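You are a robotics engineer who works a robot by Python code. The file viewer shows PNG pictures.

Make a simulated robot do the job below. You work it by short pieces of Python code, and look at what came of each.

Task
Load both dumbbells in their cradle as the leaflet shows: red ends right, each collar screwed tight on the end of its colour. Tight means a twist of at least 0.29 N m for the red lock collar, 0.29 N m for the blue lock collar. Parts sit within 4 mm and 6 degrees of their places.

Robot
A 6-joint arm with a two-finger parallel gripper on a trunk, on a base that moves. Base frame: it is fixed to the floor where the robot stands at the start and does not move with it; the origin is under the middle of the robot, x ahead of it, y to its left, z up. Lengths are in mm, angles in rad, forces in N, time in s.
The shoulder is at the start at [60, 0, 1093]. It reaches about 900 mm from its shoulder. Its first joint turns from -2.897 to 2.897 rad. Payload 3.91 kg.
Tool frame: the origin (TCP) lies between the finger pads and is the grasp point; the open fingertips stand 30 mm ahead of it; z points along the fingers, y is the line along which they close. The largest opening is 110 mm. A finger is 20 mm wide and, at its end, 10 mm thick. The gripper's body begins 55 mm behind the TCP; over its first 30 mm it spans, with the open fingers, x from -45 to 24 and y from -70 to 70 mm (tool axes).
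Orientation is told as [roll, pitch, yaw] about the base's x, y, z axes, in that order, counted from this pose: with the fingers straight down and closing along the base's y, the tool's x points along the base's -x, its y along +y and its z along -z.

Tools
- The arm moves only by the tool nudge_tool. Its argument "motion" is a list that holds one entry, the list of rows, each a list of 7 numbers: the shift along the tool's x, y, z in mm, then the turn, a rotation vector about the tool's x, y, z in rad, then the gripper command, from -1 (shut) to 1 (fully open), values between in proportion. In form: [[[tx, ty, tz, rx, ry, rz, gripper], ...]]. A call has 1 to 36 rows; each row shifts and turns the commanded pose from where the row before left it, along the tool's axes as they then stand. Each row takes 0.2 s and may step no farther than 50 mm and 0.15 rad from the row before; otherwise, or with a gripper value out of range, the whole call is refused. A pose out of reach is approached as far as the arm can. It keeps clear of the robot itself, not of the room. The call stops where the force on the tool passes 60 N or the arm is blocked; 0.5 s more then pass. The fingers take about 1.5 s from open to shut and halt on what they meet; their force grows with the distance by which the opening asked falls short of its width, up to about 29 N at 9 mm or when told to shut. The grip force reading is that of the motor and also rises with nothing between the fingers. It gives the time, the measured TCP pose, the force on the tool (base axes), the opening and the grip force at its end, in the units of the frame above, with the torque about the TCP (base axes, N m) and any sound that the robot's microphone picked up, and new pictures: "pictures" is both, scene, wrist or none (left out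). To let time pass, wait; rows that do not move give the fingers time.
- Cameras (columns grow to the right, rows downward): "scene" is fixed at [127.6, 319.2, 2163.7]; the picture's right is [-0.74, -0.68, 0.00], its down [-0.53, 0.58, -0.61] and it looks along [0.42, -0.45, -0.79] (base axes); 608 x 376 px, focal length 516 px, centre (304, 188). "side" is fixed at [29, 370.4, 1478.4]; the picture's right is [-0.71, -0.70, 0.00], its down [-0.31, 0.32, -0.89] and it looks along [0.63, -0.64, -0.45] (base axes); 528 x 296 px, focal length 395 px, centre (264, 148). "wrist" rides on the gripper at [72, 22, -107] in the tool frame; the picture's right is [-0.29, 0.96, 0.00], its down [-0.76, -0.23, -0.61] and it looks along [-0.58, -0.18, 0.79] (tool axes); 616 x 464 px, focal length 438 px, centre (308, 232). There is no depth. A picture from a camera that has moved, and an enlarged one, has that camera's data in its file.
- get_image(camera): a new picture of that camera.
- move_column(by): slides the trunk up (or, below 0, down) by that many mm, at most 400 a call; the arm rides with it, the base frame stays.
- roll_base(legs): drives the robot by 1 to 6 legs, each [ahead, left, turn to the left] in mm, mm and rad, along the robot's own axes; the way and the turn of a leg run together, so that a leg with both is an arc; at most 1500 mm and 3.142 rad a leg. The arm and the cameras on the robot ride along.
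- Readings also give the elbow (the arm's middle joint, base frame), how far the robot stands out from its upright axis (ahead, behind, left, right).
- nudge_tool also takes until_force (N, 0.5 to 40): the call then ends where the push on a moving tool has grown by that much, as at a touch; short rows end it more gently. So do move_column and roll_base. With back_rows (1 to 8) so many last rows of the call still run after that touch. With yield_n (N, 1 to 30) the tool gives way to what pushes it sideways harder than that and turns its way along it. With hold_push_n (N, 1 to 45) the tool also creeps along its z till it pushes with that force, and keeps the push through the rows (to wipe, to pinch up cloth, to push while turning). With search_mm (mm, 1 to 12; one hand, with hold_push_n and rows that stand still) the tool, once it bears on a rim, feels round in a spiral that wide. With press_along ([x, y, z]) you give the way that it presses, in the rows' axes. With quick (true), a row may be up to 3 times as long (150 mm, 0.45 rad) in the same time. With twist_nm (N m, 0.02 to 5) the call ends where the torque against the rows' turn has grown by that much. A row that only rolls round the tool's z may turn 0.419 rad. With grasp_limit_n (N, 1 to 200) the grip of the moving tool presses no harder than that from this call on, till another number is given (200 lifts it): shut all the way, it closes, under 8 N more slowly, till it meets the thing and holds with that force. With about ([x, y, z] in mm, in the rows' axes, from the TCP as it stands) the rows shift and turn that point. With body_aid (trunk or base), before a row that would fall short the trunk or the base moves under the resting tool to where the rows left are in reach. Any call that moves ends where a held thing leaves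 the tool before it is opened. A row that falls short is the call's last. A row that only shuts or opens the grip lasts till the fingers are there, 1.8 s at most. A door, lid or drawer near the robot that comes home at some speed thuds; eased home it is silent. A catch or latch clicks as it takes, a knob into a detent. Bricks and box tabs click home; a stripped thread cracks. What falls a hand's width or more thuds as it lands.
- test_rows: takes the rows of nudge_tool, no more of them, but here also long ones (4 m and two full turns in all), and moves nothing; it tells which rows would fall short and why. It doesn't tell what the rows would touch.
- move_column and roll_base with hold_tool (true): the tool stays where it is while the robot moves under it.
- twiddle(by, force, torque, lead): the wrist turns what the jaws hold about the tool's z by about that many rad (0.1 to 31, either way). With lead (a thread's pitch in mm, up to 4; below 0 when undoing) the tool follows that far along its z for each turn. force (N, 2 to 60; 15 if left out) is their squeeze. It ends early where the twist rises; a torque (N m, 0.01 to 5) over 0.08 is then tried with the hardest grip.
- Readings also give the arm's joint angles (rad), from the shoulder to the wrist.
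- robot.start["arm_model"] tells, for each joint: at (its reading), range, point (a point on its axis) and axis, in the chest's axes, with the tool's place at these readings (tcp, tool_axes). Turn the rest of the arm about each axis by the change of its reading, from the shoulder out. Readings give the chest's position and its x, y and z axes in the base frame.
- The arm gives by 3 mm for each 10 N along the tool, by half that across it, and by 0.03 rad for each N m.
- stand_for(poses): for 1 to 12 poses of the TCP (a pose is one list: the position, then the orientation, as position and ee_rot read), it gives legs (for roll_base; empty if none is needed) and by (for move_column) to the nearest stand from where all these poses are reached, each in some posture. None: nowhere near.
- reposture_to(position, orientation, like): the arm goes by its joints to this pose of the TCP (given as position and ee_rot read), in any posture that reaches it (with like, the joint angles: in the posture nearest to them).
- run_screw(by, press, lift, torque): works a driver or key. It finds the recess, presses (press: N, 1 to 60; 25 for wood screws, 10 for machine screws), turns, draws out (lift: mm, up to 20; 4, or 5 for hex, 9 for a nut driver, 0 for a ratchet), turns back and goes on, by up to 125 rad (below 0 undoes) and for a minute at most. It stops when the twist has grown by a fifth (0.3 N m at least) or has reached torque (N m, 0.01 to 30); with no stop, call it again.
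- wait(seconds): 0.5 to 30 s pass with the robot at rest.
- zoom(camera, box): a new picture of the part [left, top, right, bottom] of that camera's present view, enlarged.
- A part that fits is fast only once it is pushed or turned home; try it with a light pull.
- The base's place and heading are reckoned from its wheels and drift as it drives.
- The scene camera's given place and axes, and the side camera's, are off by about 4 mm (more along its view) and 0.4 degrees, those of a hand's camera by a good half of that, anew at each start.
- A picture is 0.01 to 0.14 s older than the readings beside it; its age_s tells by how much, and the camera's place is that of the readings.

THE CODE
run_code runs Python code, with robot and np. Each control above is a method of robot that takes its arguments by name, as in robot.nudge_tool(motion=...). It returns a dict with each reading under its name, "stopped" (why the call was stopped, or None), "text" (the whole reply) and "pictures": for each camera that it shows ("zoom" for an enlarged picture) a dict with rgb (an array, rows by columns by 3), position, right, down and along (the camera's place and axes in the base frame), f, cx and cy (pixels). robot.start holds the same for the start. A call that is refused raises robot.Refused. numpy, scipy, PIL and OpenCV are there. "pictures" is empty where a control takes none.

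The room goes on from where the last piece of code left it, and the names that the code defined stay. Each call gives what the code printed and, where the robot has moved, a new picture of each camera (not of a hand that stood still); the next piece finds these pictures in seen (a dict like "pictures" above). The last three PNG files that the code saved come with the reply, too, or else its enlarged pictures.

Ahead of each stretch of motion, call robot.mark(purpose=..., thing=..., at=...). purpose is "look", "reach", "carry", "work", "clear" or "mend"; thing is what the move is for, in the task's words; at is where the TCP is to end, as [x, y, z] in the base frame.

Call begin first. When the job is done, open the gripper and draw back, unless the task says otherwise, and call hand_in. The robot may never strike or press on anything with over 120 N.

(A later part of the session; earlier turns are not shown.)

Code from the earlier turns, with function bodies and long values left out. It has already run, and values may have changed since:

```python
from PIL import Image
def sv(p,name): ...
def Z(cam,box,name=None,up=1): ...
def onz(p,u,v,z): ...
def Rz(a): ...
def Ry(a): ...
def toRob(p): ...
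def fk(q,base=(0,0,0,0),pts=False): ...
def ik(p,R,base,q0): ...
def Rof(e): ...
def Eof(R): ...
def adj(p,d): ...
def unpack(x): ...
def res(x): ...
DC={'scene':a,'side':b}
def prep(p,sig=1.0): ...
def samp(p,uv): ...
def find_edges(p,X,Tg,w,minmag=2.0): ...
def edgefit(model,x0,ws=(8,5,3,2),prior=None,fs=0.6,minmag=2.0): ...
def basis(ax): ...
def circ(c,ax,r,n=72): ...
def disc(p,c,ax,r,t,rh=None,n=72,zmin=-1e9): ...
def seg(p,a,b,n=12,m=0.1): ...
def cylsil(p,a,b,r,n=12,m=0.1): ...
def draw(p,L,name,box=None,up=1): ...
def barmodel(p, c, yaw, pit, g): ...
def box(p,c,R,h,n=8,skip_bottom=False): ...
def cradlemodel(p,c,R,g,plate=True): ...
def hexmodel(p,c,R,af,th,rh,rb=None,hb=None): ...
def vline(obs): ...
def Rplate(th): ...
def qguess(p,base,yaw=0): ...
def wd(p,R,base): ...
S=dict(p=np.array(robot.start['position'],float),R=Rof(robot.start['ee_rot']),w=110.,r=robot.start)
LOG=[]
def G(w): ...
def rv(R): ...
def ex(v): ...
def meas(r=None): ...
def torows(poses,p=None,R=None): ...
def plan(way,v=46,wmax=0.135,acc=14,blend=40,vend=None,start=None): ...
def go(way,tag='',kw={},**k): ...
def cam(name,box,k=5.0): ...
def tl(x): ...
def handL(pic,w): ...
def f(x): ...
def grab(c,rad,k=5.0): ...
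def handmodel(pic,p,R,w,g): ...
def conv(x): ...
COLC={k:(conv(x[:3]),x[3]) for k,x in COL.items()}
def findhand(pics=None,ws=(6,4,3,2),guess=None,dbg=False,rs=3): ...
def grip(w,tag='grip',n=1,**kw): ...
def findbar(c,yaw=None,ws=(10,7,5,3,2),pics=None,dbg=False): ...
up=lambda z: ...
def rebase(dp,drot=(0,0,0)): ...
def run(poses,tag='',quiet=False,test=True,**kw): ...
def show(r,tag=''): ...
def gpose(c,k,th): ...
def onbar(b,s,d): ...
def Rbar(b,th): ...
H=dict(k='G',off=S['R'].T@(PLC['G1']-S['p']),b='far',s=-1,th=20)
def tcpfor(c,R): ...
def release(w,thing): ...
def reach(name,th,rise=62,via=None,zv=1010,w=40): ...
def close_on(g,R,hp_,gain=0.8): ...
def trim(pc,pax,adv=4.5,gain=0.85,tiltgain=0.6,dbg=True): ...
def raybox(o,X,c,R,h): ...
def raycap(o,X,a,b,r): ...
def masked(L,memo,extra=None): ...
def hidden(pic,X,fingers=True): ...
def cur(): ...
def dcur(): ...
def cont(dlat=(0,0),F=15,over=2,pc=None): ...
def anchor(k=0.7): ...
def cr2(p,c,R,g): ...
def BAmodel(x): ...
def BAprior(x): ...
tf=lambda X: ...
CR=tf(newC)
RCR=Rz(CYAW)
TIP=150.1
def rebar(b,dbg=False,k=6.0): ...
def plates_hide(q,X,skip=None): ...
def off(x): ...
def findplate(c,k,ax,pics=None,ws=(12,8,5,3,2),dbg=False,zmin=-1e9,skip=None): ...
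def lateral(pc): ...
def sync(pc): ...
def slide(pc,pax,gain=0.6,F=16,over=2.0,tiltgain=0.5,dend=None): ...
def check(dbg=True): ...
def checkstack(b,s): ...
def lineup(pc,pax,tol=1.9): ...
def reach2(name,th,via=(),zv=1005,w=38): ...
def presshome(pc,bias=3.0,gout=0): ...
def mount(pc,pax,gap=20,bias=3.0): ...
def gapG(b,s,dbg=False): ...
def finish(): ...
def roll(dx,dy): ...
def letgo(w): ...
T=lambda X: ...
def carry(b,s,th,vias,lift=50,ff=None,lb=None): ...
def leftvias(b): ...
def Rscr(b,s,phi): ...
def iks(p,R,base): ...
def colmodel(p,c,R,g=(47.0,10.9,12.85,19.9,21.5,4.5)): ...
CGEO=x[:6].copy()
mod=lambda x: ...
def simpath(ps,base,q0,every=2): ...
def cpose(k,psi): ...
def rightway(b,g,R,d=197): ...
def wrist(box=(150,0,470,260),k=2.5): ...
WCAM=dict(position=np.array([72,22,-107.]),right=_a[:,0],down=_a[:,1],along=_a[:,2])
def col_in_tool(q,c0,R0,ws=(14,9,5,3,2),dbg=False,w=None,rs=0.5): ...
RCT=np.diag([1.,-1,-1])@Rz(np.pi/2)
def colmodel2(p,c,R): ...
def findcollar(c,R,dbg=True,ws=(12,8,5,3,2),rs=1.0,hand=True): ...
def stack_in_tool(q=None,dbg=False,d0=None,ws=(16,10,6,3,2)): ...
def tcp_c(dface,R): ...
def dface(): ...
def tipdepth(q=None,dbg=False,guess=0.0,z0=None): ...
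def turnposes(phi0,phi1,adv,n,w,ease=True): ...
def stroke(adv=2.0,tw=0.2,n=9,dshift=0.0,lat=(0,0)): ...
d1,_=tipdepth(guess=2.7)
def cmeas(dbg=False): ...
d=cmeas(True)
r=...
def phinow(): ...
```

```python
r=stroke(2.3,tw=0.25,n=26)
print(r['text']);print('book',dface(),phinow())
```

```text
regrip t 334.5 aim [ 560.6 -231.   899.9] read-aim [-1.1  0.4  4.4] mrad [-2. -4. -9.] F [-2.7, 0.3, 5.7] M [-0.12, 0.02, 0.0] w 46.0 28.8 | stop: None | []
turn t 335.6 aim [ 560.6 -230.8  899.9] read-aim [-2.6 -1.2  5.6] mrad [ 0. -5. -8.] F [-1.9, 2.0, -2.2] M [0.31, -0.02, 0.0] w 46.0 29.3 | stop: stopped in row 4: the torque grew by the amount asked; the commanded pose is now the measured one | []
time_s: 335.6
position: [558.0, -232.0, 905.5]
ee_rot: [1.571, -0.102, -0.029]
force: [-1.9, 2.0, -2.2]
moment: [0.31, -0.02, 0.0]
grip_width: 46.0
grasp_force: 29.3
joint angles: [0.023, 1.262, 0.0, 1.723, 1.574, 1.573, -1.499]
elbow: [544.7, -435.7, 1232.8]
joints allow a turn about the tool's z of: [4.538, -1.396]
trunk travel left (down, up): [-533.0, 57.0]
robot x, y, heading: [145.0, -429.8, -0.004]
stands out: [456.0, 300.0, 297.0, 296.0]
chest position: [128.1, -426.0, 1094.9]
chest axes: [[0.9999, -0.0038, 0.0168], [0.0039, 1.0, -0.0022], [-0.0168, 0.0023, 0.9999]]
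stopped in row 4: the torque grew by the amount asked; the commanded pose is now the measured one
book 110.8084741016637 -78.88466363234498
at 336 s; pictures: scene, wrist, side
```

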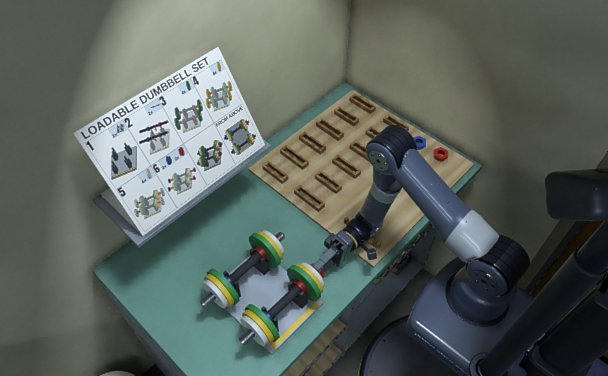

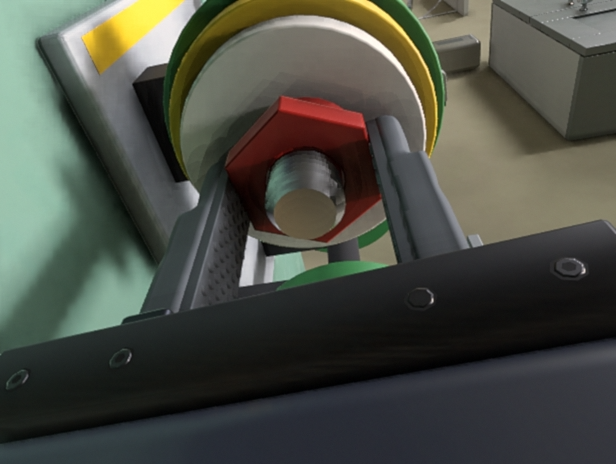

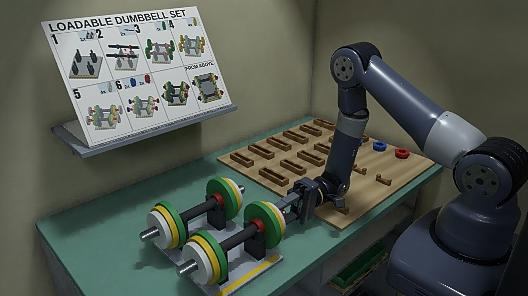

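```python
def tighten(tw,deg=1.0,n=12):
    p0,R0=S['p'],S['R'];a0=meas()[1];j0=S['r']['joint angles'][6]
    ps=[(p0+R0[:,2]*5/360*deg*i,R0@Rz(np.radians(deg*i)),0) for i in range(1,n+1)]
    r=run(ps,'tighten',test=False,twist_nm=tw)
    print('turned deg',round(np.degrees(r['joint angles'][6]-j0),2),'twist on tool',round(float(np.array(r['moment'])@R0[:,2]),3),'phi',round(phinow(),1));return r
Z('wrist',[160,0,460,270],'a.png',1.5)
r=tighten(0.42)
Z('wrist',[160,0,460,270],'b.png',1.5)
```

```text
tighten t 338.7 aim [ 560.6 -230.7  899.9] read-aim [-1.1 -0.5  6.3] mrad [  1.  -4. -11.] F [-0.8, -0.5, -8.0] M [0.0, -0.18, 0.09] w 46.0 28.5 | stop: None | []
turned deg 12.09 twist on tool -0.18 phi -66.9
at 339 s; pictures: scene, wrist, side, a.png, b.png
```

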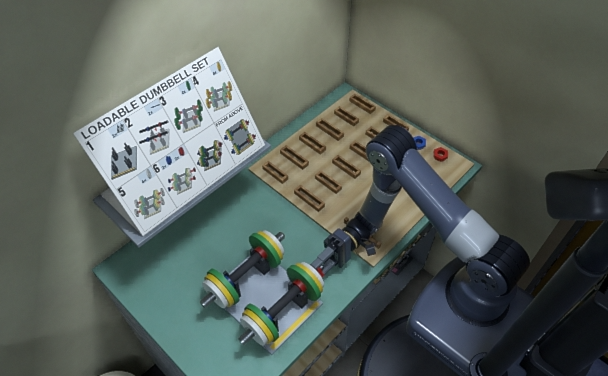

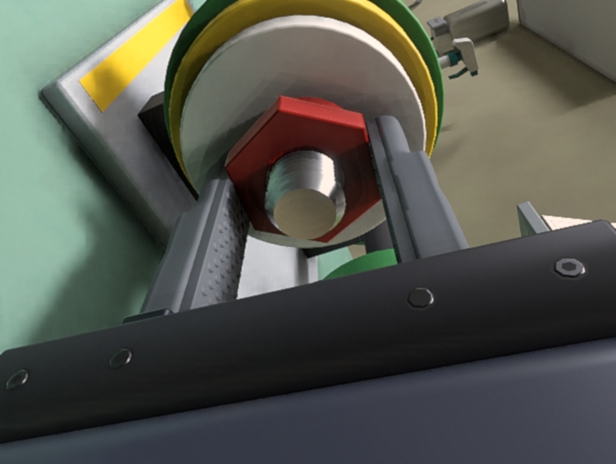

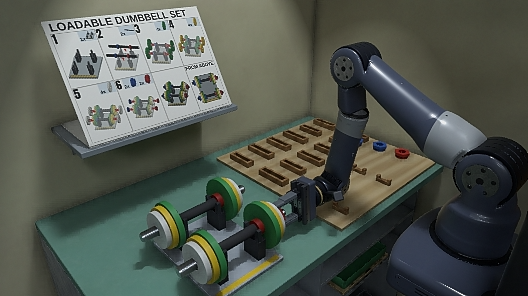

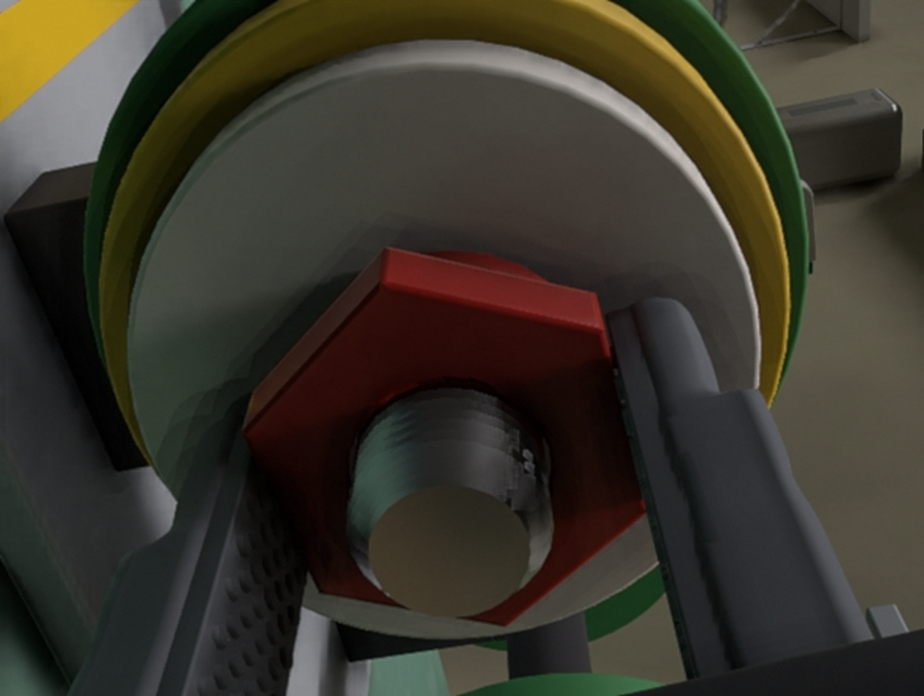

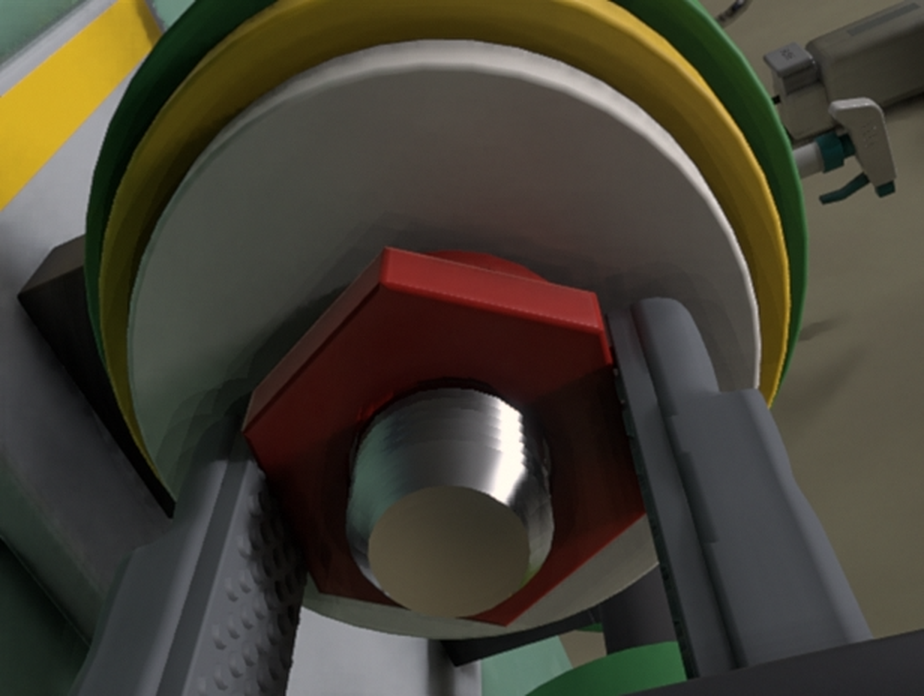

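```python
print(S['r']['text'])
print(dface(),phinow(),H)
Z('wrist',[255,145,358,242],'a.png',2)
pics=grab(onbar('near',-1,80),75,6.0)
Image.fromarray(pics[1]['rgb']).resize((1000,1000),Image.LANCZOS).save('b.png')
Image.fromarray(pics[0]['rgb']).resize((1000,1000),Image.LANCZOS).save('c.png')
rebar('near');checkstack('near',-1)
```

```text
time_s: 338.7
position: [559.5, -231.2, 906.2]
ee_rot: [1.572, 0.108, -0.032]
force: [-0.8, -0.5, -8.0]
moment: [0.0, -0.18, 0.09]
grip_width: 46.0
grasp_force: 28.5
joint angles: [0.023, 1.262, 0.0, 1.719, 1.576, 1.571, -1.288]
elbow: [544.7, -435.7, 1232.8]
joints allow a turn about the tool's z of: [4.189, -1.571]
trunk travel left (down, up): [-533.0, 57.0]
robot x, y, heading: [145.0, -429.9, -0.004]
stands out: [457.0, 300.0, 297.0, 296.0]
chest position: [128.3, -426.1, 1094.8]
chest axes: [[0.9999, -0.0039, 0.0166], [0.004, 1.0, -0.0022], [-0.0166, 0.0023, 0.9999]]
110.64180743499705 -66.88466363234497 {'k': 'C', 'b': 'near', 's': -1, 'ct': array([ 0. ,  0. , 14.9]), 'lat': array([0. , 0. , 0.5])}
bar near [0.92, -1.26, -0.1] {'n': 177, 'med': 0.14, 'inl': 1.0}
plate - expected [-0.23, -0.29, 0.14] tilt x,z mrad [-2.4 -0.5] {'n': 395, 'med': 0.16, 'inl': 0.94}
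   near -1 G d 0.29
plate - expected [-0.6, -0.07, 0.04] tilt x,z mrad [ 3.9 -0.6] {'n': 114, 'med': 0.13, 'inl': 1.0}
   near -1 Y d 0.07
plate - expected [-0.24, -0.46, -0.2] tilt x,z mrad [2.7 0.3] {'n': 116, 'med': 0.11, 'inl': 1.0}
   near -1 W d 0.46
at 339 s; pictures: a.png, b.png, c.png
```

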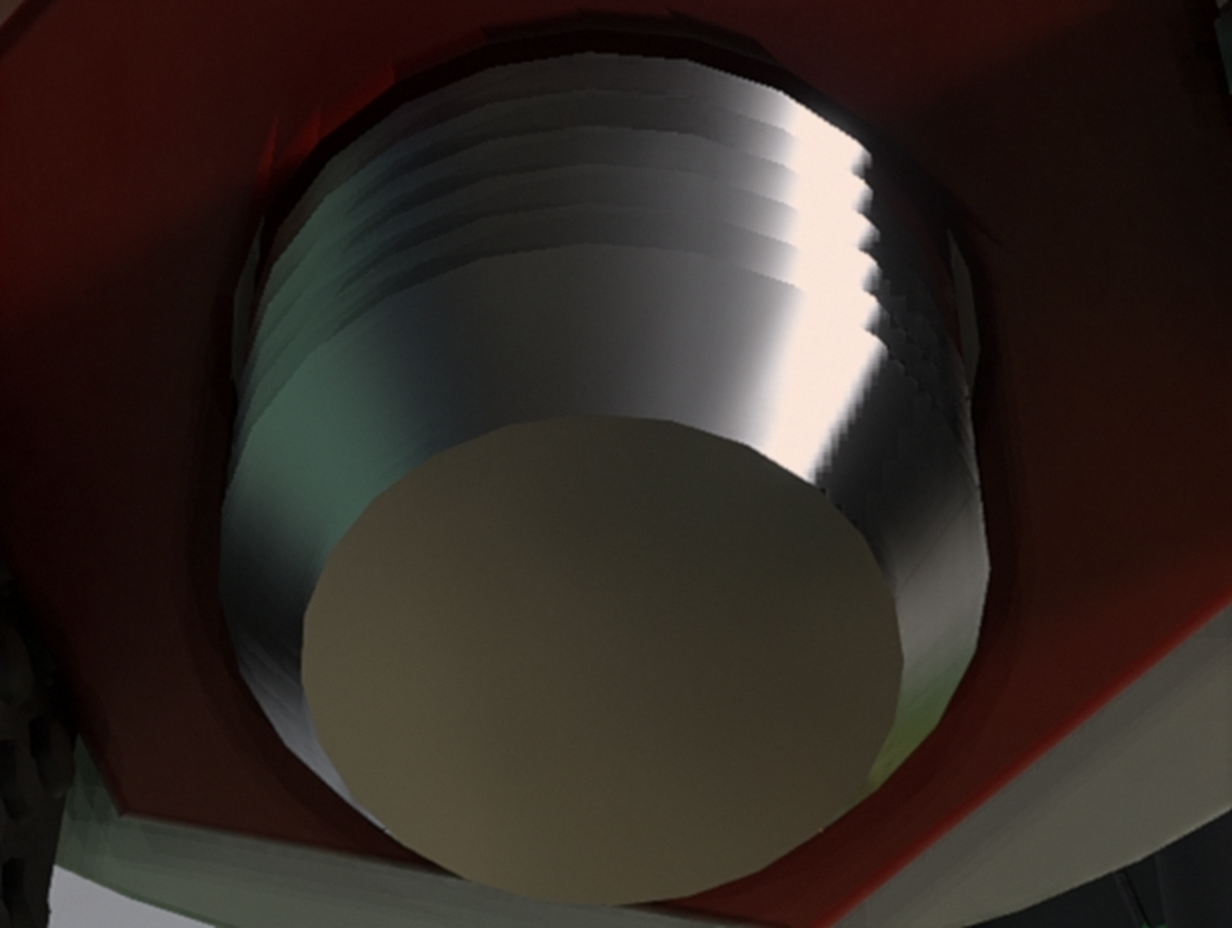

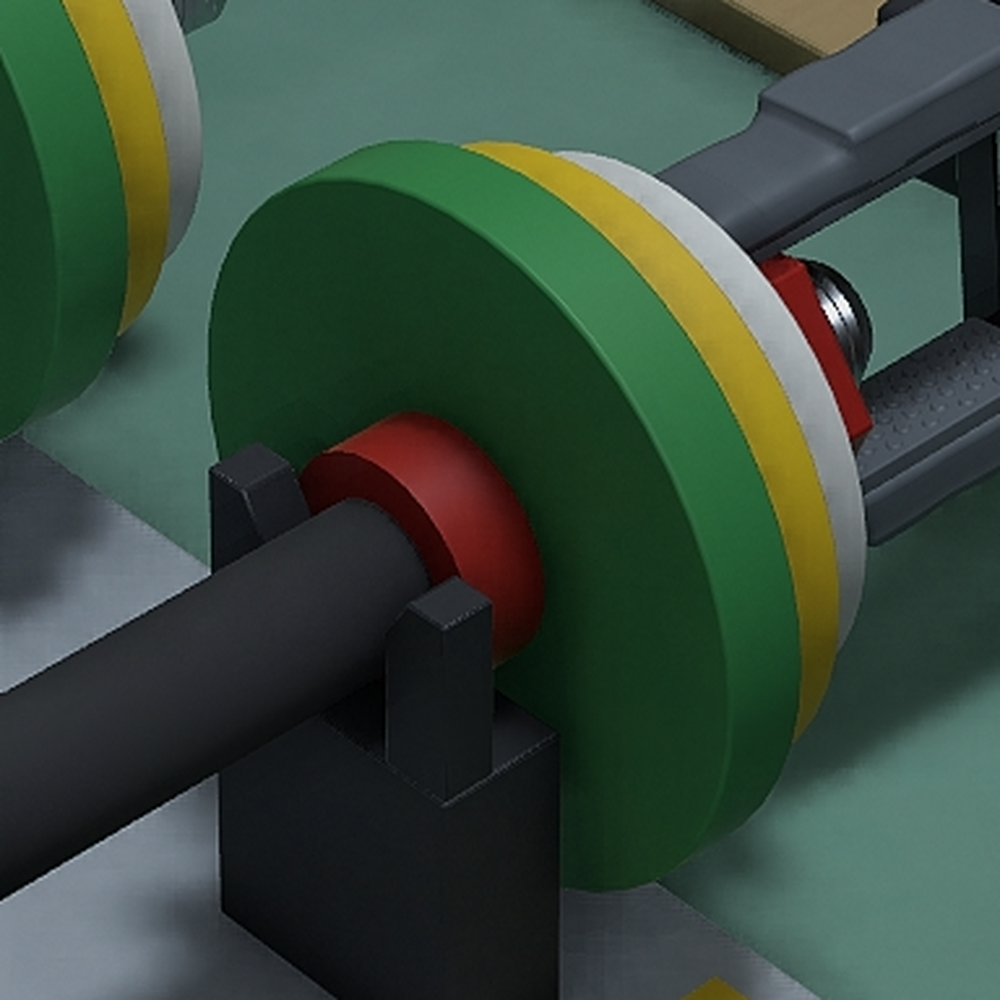

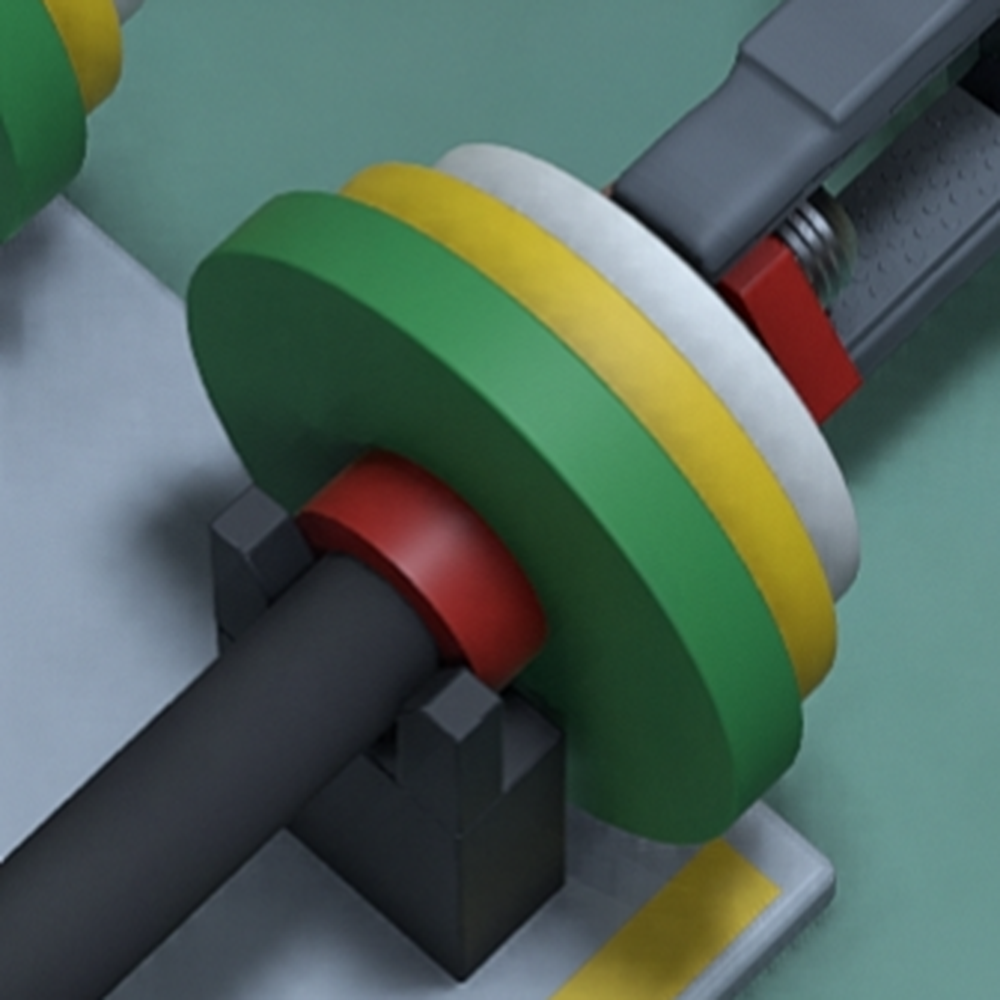

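```python
def tipphase(N=None,dbg=False,ztip=None):
    "angle of the bar tip's facets in tool axes (deg); the gripped collar is fixed in these axes"
    q=Z('wrist',[255,160,358,257]);q=prep(dict(q),1.2);q.update(WCAM)
    z0=ztip if ztip is not None else H['ct'][2]-18.3
    def mod(x): X,T,_=circ(np.array([x[0],x[1],z0]),[0,0,1.],x[2],120);return [(q,X,T,np.ones(120,bool))]
    best=None
    for gx in(-1.5,0,1.5):
        x,inf=edgefit(mod,[0.5+gx,0.3,9.43],ws=(16,10,6,4),fs=1.5,prior=lambda x:[(x[2]-9.43)*30]);sc=inf['n']*inf['inl']
        if best is None or sc>best[0]: best=(sc,x,inf)
    sc,x,inf=best;c=np.array([x[0],x[1],z0]);X,T,_=circ(c,[0,0,1.],x[2],480);e,n,ok=find_edges(q,X,T,4,1.0)
    Y=np.array([onz(q,u,v,z0) for u,v in e[ok]])-c;a=np.arctan2(Y[:,1],Y[:,0]);rr=np.hypot(Y[:,0],Y[:,1])
    def fit(N):
        A=np.stack([np.ones_like(a)]+[f(k*a) for k in(1,2,3,N) for f in(np.cos,np.sin)],1);w=np.ones_like(a)
        for i in range(6):
            co=np.linalg.lstsq(A*w[:,None],rr*w,rcond=None)[0];w=1/np.sqrt(1+((rr-A@co)/0.04)**2)
        return np.hypot(*co[-2:]),np.degrees(np.arctan2(co[-1],co[-2]))/N
    if N is None: print({k:round(fit(k)[0],3) for k in range(14,34)});N=max(range(14,34),key=lambda k:fit(k)[0])
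    amp,ph=fit(N)
    if dbg: draw(q,mod(x),'c.png',up=1.5)
    print('facets N',N,'amp',round(amp,3),'phase deg',round(ph,2),'of',round(360/N,2),x.round(2).tolist(),inf);return N,ph
NF,ph0=tipphase(dbg=True)
```

```text
{14: np.float64(0.002), 15: np.float64(0.006), 16: np.float64(0.005), 17: np.float64(0.001), 18: np.float64(0.004), 19: np.float64(0.005), 20: np.float64(0.004), 21: np.float64(0.001), 22: np.float64(0.007), 23: np.float64(0.006), 24: np.float64(0.028), 25: np.float64(0.001), 26: np.float64(0.003), 27: np.float64(0.003), 28: np.float64(0.005), 29: np.float64(0.003), 30: np.float64(0.005), 31: np.float64(0.002), 32: np.float64(0.004), 33: np.float64(0.002)}
facets N 24 amp 0.028 phase deg -0.22 of 15.0 [1.32, 0.51, 9.32] {'n': 114, 'med': 0.4, 'inl': 0.9}
at 339 s; pictures: c.png
```

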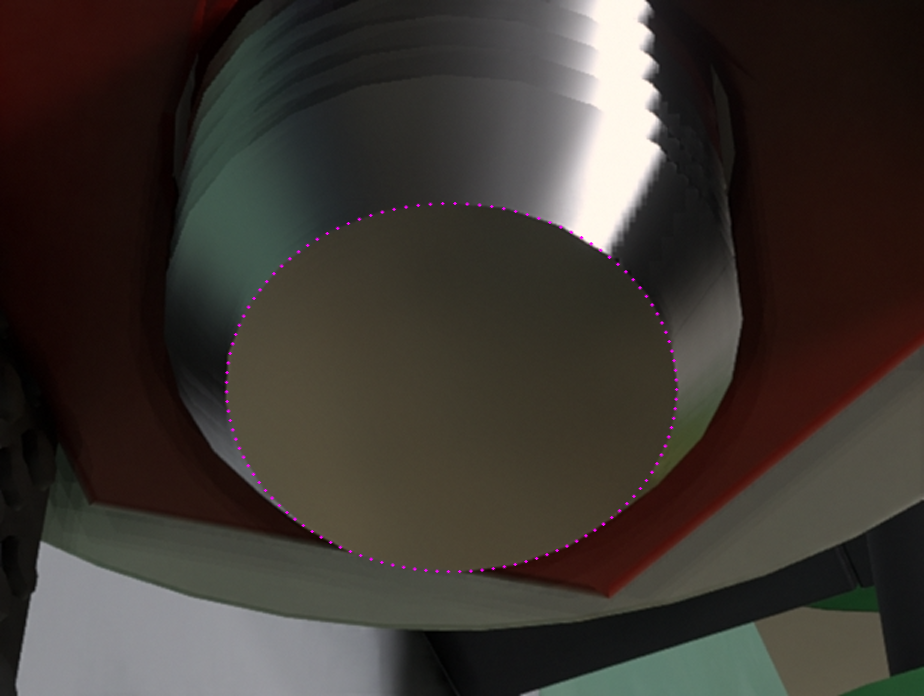

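```python
def press(dz,dx=0):
    p0=S['p'].copy();v=RCR@[dx,0,dz]
    r=run([(p0+v*t,S['R'],0) for t in(1/3,2/3,1,1,1)],'press down',test=False);return r
r=press(-3.5,0.6)
tipphase(24)
r=tighten(0.32,n=6);tipphase(24)
```

```text
press down t 339.7 aim [ 561.2 -230.7  896.4] read-aim [-1.6 -0.5  9.6] mrad [-1. -1. -7.] F [-7.0, -0.5, 8.6] M [-0.08, -0.08, 0.01] w 46.0 29.2 | stop: None | []
facets N 24 amp 0.028 phase deg -0.1 of 15.0 [1.35, 0.58, 9.32] {'n': 113, 'med': 0.38, 'inl': 0.91}
tighten t 341.9 aim [ 561.2 -230.6  896.4] read-aim [-1.4 -0.5  9.5] mrad [ 4. -1. -2.] F [-2.8, 0.1, -4.8] M [-0.01, 0.0, -0.03] w 46.0 28.8 | stop: stopped in row 5: the torque grew by the amount asked; the commanded pose is now the measured one | []
turned deg 3.09 twist on tool -0.0 phi -63.9
facets N 24 amp 0.029 phase deg -0.47 of 15.0 [1.49, 0.57, 9.34] {'n': 115, 'med': 0.31, 'inl': 0.9}
at 342 s; pictures: scene, wrist, side, 1238_zoom.png, 1240_zoom.png
```

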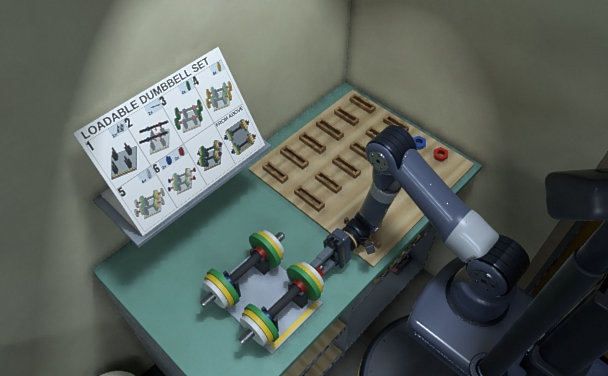

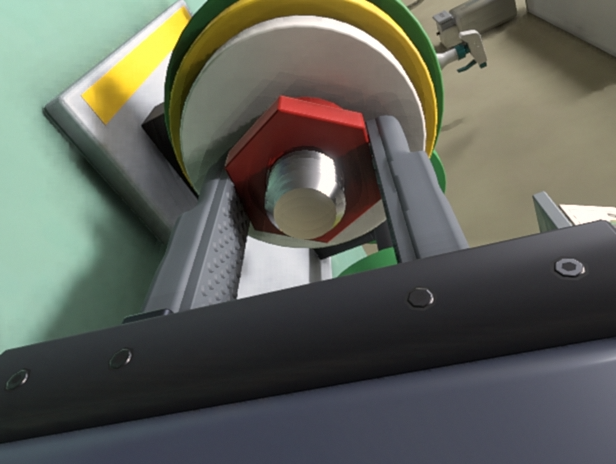

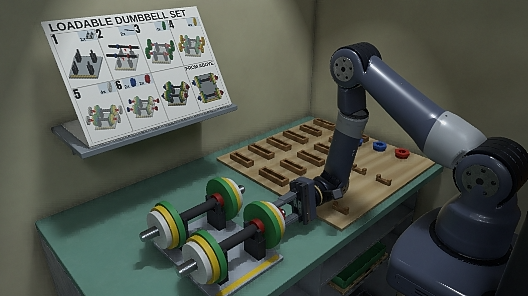

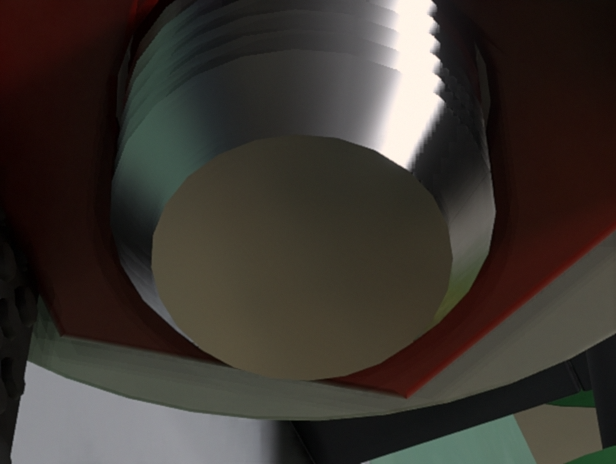

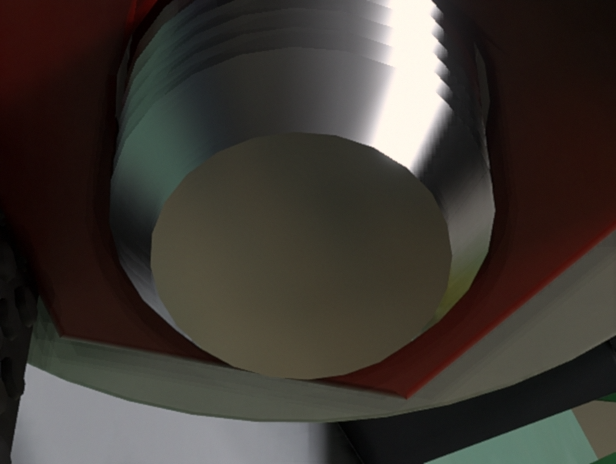

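```python
def twist(): return -float(np.array(S['r']['moment'])@S['R'][:,2])
rebase([0,0,4.8])
r=press(-5.0,0.3)
t0_=twist();print('twist now',t0_)
r=tighten(float(0.5-max(0,t0_)),n=8);tipphase(24);print(r['text'])
```

```text
press down t 343.0 aim [ 561.5 -230.6  896.2] read-aim [-1.7 -0.5  9.5] mrad [ 4. -4. -2.] F [-4.2, 0.2, 14.6] M [-0.07, 0.07, 0.06] w 46.0 28.7 | stop: None | []
twist now -0.06848148342105771
tighten t 344.0 aim [ 561.5 -230.6  896.2] read-aim [-1.6 -0.5  9.6] mrad [ 8. -4. -1.] F [-2.9, 0.4, 0.1] M [-0.1, 0.0, -0.02] w 46.0 28.2 | stop: stopped in row 3: the torque grew by the amount asked; the commanded pose is now the measured one | []
turned deg 0.23 twist on tool -0.002 phi -63.6
facets N 24 amp 0.029 phase deg -0.64 of 15.0 [1.58, 0.65, 9.36] {'n': 114, 'med': 0.41, 'inl': 0.92}
time_s: 344.0
position: [559.9, -231.1, 905.8]
ee_rot: [1.579, 0.165, -0.021]
force: [-2.9, 0.4, 0.1]
moment: [-0.1, 0.0, -0.02]
grip_width: 46.0
grasp_force: 28.2
joint angles: [0.023, 1.267, 0.0, 1.709, 1.567, 1.58, -1.223]
elbow: [543.5, -439.4, 1230.7]
joints allow a turn about the tool's z of: [4.189, -1.745]
trunk travel left (down, up): [-533.0, 57.0]
robot x, y, heading: [145.0, -429.9, -0.004]
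stands out: [458.0, 300.0, 297.0, 296.0]
chest position: [128.9, -426.9, 1095.5]
chest axes: [[0.9999, -0.004, 0.0168], [0.004, 1.0, -0.0021], [-0.0168, 0.0022, 0.9999]]
stopped in row 3: the torque grew by the amount asked; the commanded pose is now the measured one
at 344 s; pictures: scene, wrist, side, 1244_zoom.png
```

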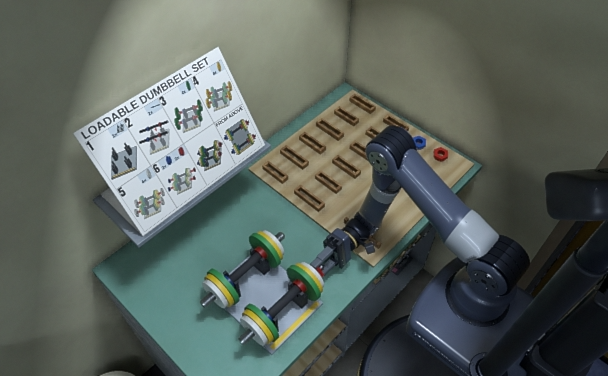

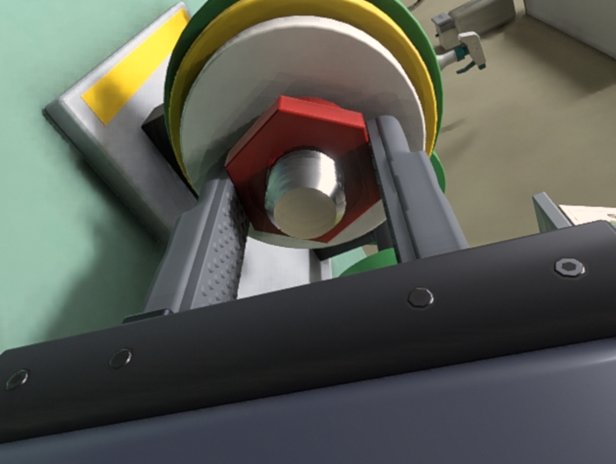

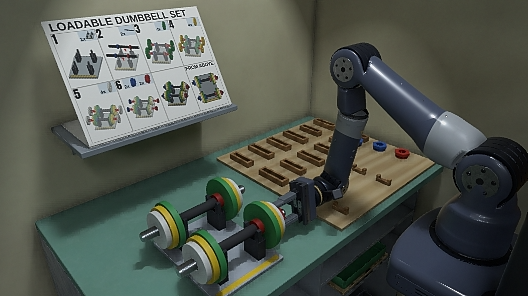

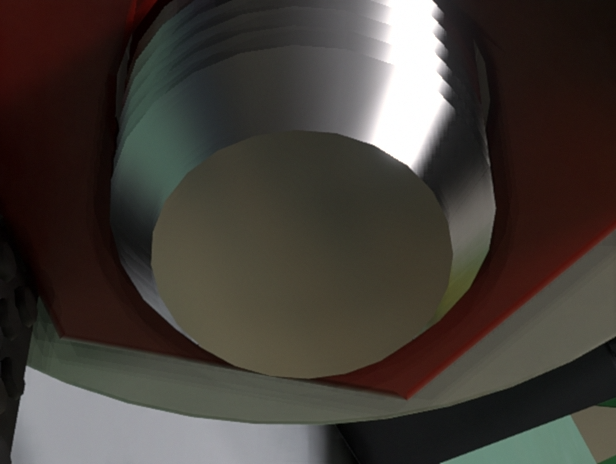

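```python
TYP=np.array([-2,-0.5,5.0]);TYPR=np.array([-1,-3,-4])/1000
def resync():
    p,R=meas();S['p']=p-TYP;S['R']=ex(-TYPR)@R
resync()
b,s='near',-1
robot.mark(purpose='clear',thing='red lock collar',at=onbar(b,s,195).tolist())
run([(S['p'],S['R'],62)],'open',test=False)
g,R,psi=cpose('r1',0);print(psi)
Rs=Rscr(b,s,-85)
way=[dict(p=onbar(b,s,200)+up(1),R=S['R'],b=12,v=22),dict(p=onbar(b,s,240)+up(52),R=Rs,b=28),dict(p=g+up(80),R=R,b=35),dict(p=g+up(34),v=22)]
ps=plan(way);simpath(ps,(145,-430,0,0),S['r']['joint angles'],3)
robot.mark(purpose='reach',thing='red lock collar',at=g.tolist())
run(ps,'to r1')
hp_,hR=findhand(ws=(10,7,4,3,2),dbg=True);print('by reading',meas()[0]+off(g)-S['p'])
rebar('near');rebar('far');checkstack('near',-1)
```

```text
open t 345.2 aim [ 561.9 -230.6  900.8] read-aim [-2.3 -0.1  5.6] mrad [-5. -4. -2.] F [0.1, 0.2, -0.1] M [0.02, -0.03, 0.0] w 62.5 0.1 | stop: None | []
5.463484510150316
0 [ 561. -243.  901.] [0.05, 1.25, 1.75, 1.54, 1.58, -1.27] e 0.0 dq 0.04 cam [ 483. -360.  937.] wr [ 558. -448.  899.]
3 [ 560. -297.  915.] [0.2, 1.21, 1.76, 1.39, 1.61, -1.35] e 0.0 dq 0.07 cam [ 478. -414.  943.] wr [ 556. -502.  914.]
6 [ 559. -376.  950.] [0.4, 1.02, 1.78, 1.17, 1.55, -1.46] e 0.0 dq 0.13 cam [ 472. -489.  976.] wr [ 553. -579.  981.]
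9 [ 560. -511.  948.] [0.63, 0.88, 1.65, 0.8, 1.41, -1.25] e 0.0 dq 0.12 cam [ 472. -603. 1017.] wr [ 553. -685. 1055.]
12 [ 561. -646.  945.] [0.76, 0.84, 1.46, 0.47, 1.31, -1.12] e 0.0 dq 0.1 cam [ 474. -702. 1047.] wr [ 555. -765. 1112.]
15 [ 562. -781.  942.] [0.84, 0.88, 1.26, 0.17, 1.16, -1.02] e 0.0 dq 0.1 cam [ 478. -791. 1060.] wr [ 560. -825. 1142.]
18 [ 563. -854.  906.] [0.87, 0.99, 1.16, -0.0, 0.99, -0.97] e 0.0 dq 0.04 cam [ 480. -838. 1024.] wr [ 563. -854. 1111.]
19 [ 563. -854.  895.] [0.87, 1.01, 1.16, -0.0, 0.97, -0.97] e 0.0 dq 0.02 cam [ 480. -838. 1013.] wr [ 563. -854. 1100.]
to r1 t 349.7 aim [ 562.8 -853.8  894.7] read-aim [-5.6  2.5  4.9] mrad [-2. -0.  2.] F [0.2, 0.2, 1.0] M [0.02, -0.01, 0.02] w 62.5 0.0 | stop: None | []
hand - aim [-0.11, 0.59, -0.01] mrad [0.9 3.9 1.2] {'n': 155, 'med': 0.28, 'inl': 0.91}
by reading [-1.6  3.8  1.2]
bar near [0.87, -1.15, 0.41] {'n': 171, 'med': 0.14, 'inl': 0.99}
bar far [-0.27, 0.58, 5.34] {'n': 173, 'med': 0.12, 'inl': 0.97}
plate - expected [-0.16, -0.34, -0.12] tilt x,z mrad [-1.2 -0.2] {'n': 394, 'med': 0.15, 'inl': 0.96}
   near -1 G d 0.34
plate - expected [-0.64, -0.09, 0.11] tilt x,z mrad [ 1.6 -2. ] {'n': 111, 'med': 0.1, 'inl': 1.0}
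   near -1 Y d 0.09
plate - expected [-0.3, -0.47, -0.33] tilt x,z mrad [ 2.6 -2.5] {'n': 119, 'med': 0.15, 'inl': 1.0}
   near -1 W d 0.47
at 350 s; pictures: scene, wrist, side, a.png, b.png
```

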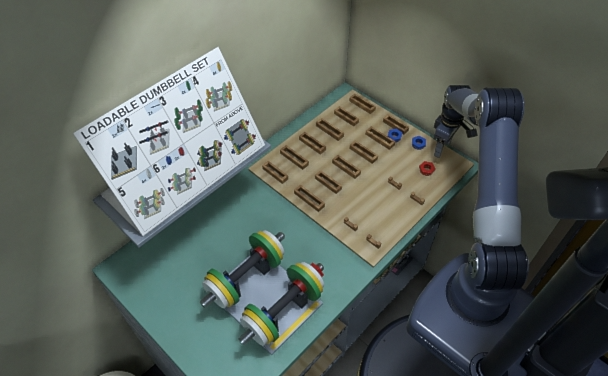

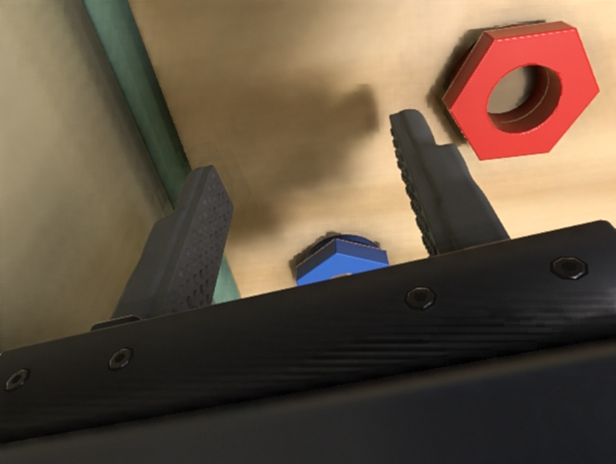

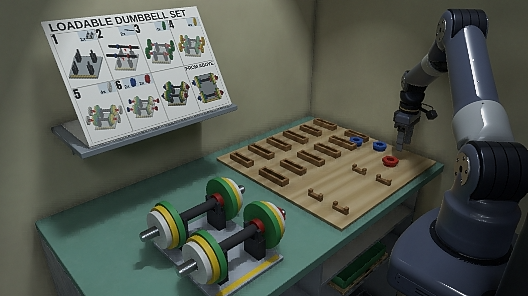

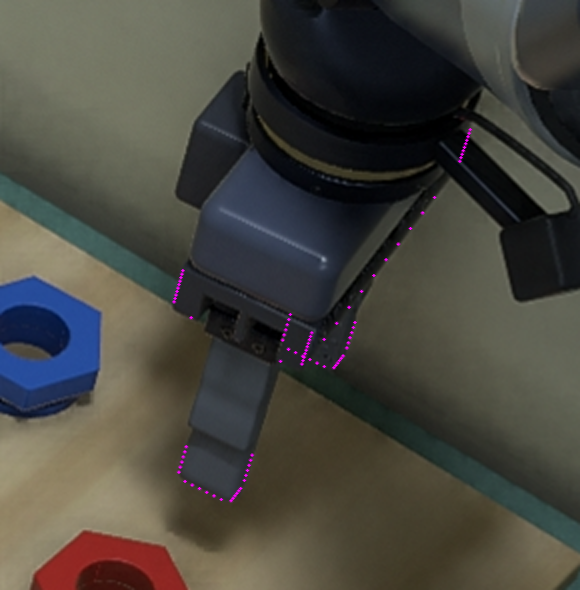

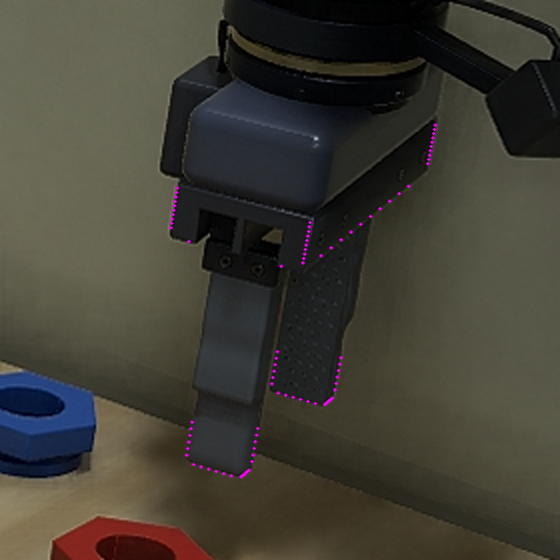

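```python
print(LOG[-1][1])
def refit_collars(keys,guess={}):
    pics=grab(np.array([645,-810,846.7]),150,6.0);L=[]
    for k in keys:
        c0=np.array(guess.get(k,COLC[k][0]),float);best=None
        for an in([COLC[k][1]] if k not in guess else np.arange(0,60,12.)):
            memo={}
            mod=lambda x: masked(sum([colmodel(p,c0+x[:3],Rz(np.radians(an+x[3])),CGEO) for p in pics],[]),memo)
            x,inf=edgefit(mod,np.zeros(4),ws=(10,6,4,2));sc=inf['n']*inf['inl']
            if best is None or sc>best[0]: best=(sc,c0+x[:3],an+x[3],inf,mod(x))
        print(k,best[1],round(best[2],1),best[3],'moved',best[1]-COLC[k][0]);COLC[k]=(best[1],best[2]);L+=best[4]
    draw(pics[0],L,'a.png',up=1.8);draw(pics[1],L,'b.png',up=1.8)
sc_=adj(seen['scene'],DC['scene']);sd_=adj(seen['side'],DC['side'])
gs=(onz(sc_,427,167,846.7)+onz(sd_,390.5,159,846.7))/2;print(gs)
refit_collars(['r1','b1','b2'],{'r1':gs})
pics=grab(CR+up(60),230,5.0);sv(pics[1],'c.png')
```

```text
time_s: 349.7
position: [557.2, -851.3, 899.6]
ee_rot: [-0.002, 0.0, 0.097]
force: [0.2, 0.2, 1.0]
moment: [0.02, -0.01, 0.02]
grip_width: 62.5
grasp_force: 0.0
joint angles: [0.85, 1.035, 0.0, 1.117, -0.016, 1.0, -0.941]
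elbow: [402.1, -652.4, 1305.2]
joints allow a turn about the tool's z of: [3.84, -1.92]
trunk travel left (down, up): [-533.0, 57.0]
robot x, y, heading: [145.0, -429.8, -0.004]
stands out: [469.0, 300.0, 296.0, 479.0]
chest position: [126.8, -426.7, 1094.4]
chest axes: [[0.9998, -0.0039, 0.0171], [0.004, 1.0, -0.001], [-0.0171, 0.0011, 0.9999]]
[ 563.1 -771.2  846.7]
r1 [ 561.7 -770.8  846.7] -3.4 {'n': 223, 'med': 0.16, 'inl': 0.99} moved [-1.1 83.   0. ]
b1 [ 648.4 -848.6  846.6] 32.9 {'n': 223, 'med': 0.14, 'inl': 1.0} moved [ 0.1 -0.3 -0.2]
b2 [ 729.9 -819.8  846.7] 24.4 {'n': 199, 'med': 0.15, 'inl': 0.96} moved [ 0.1 -0.2 -0.1]
at 350 s; pictures: a.png, b.png, c.png
```

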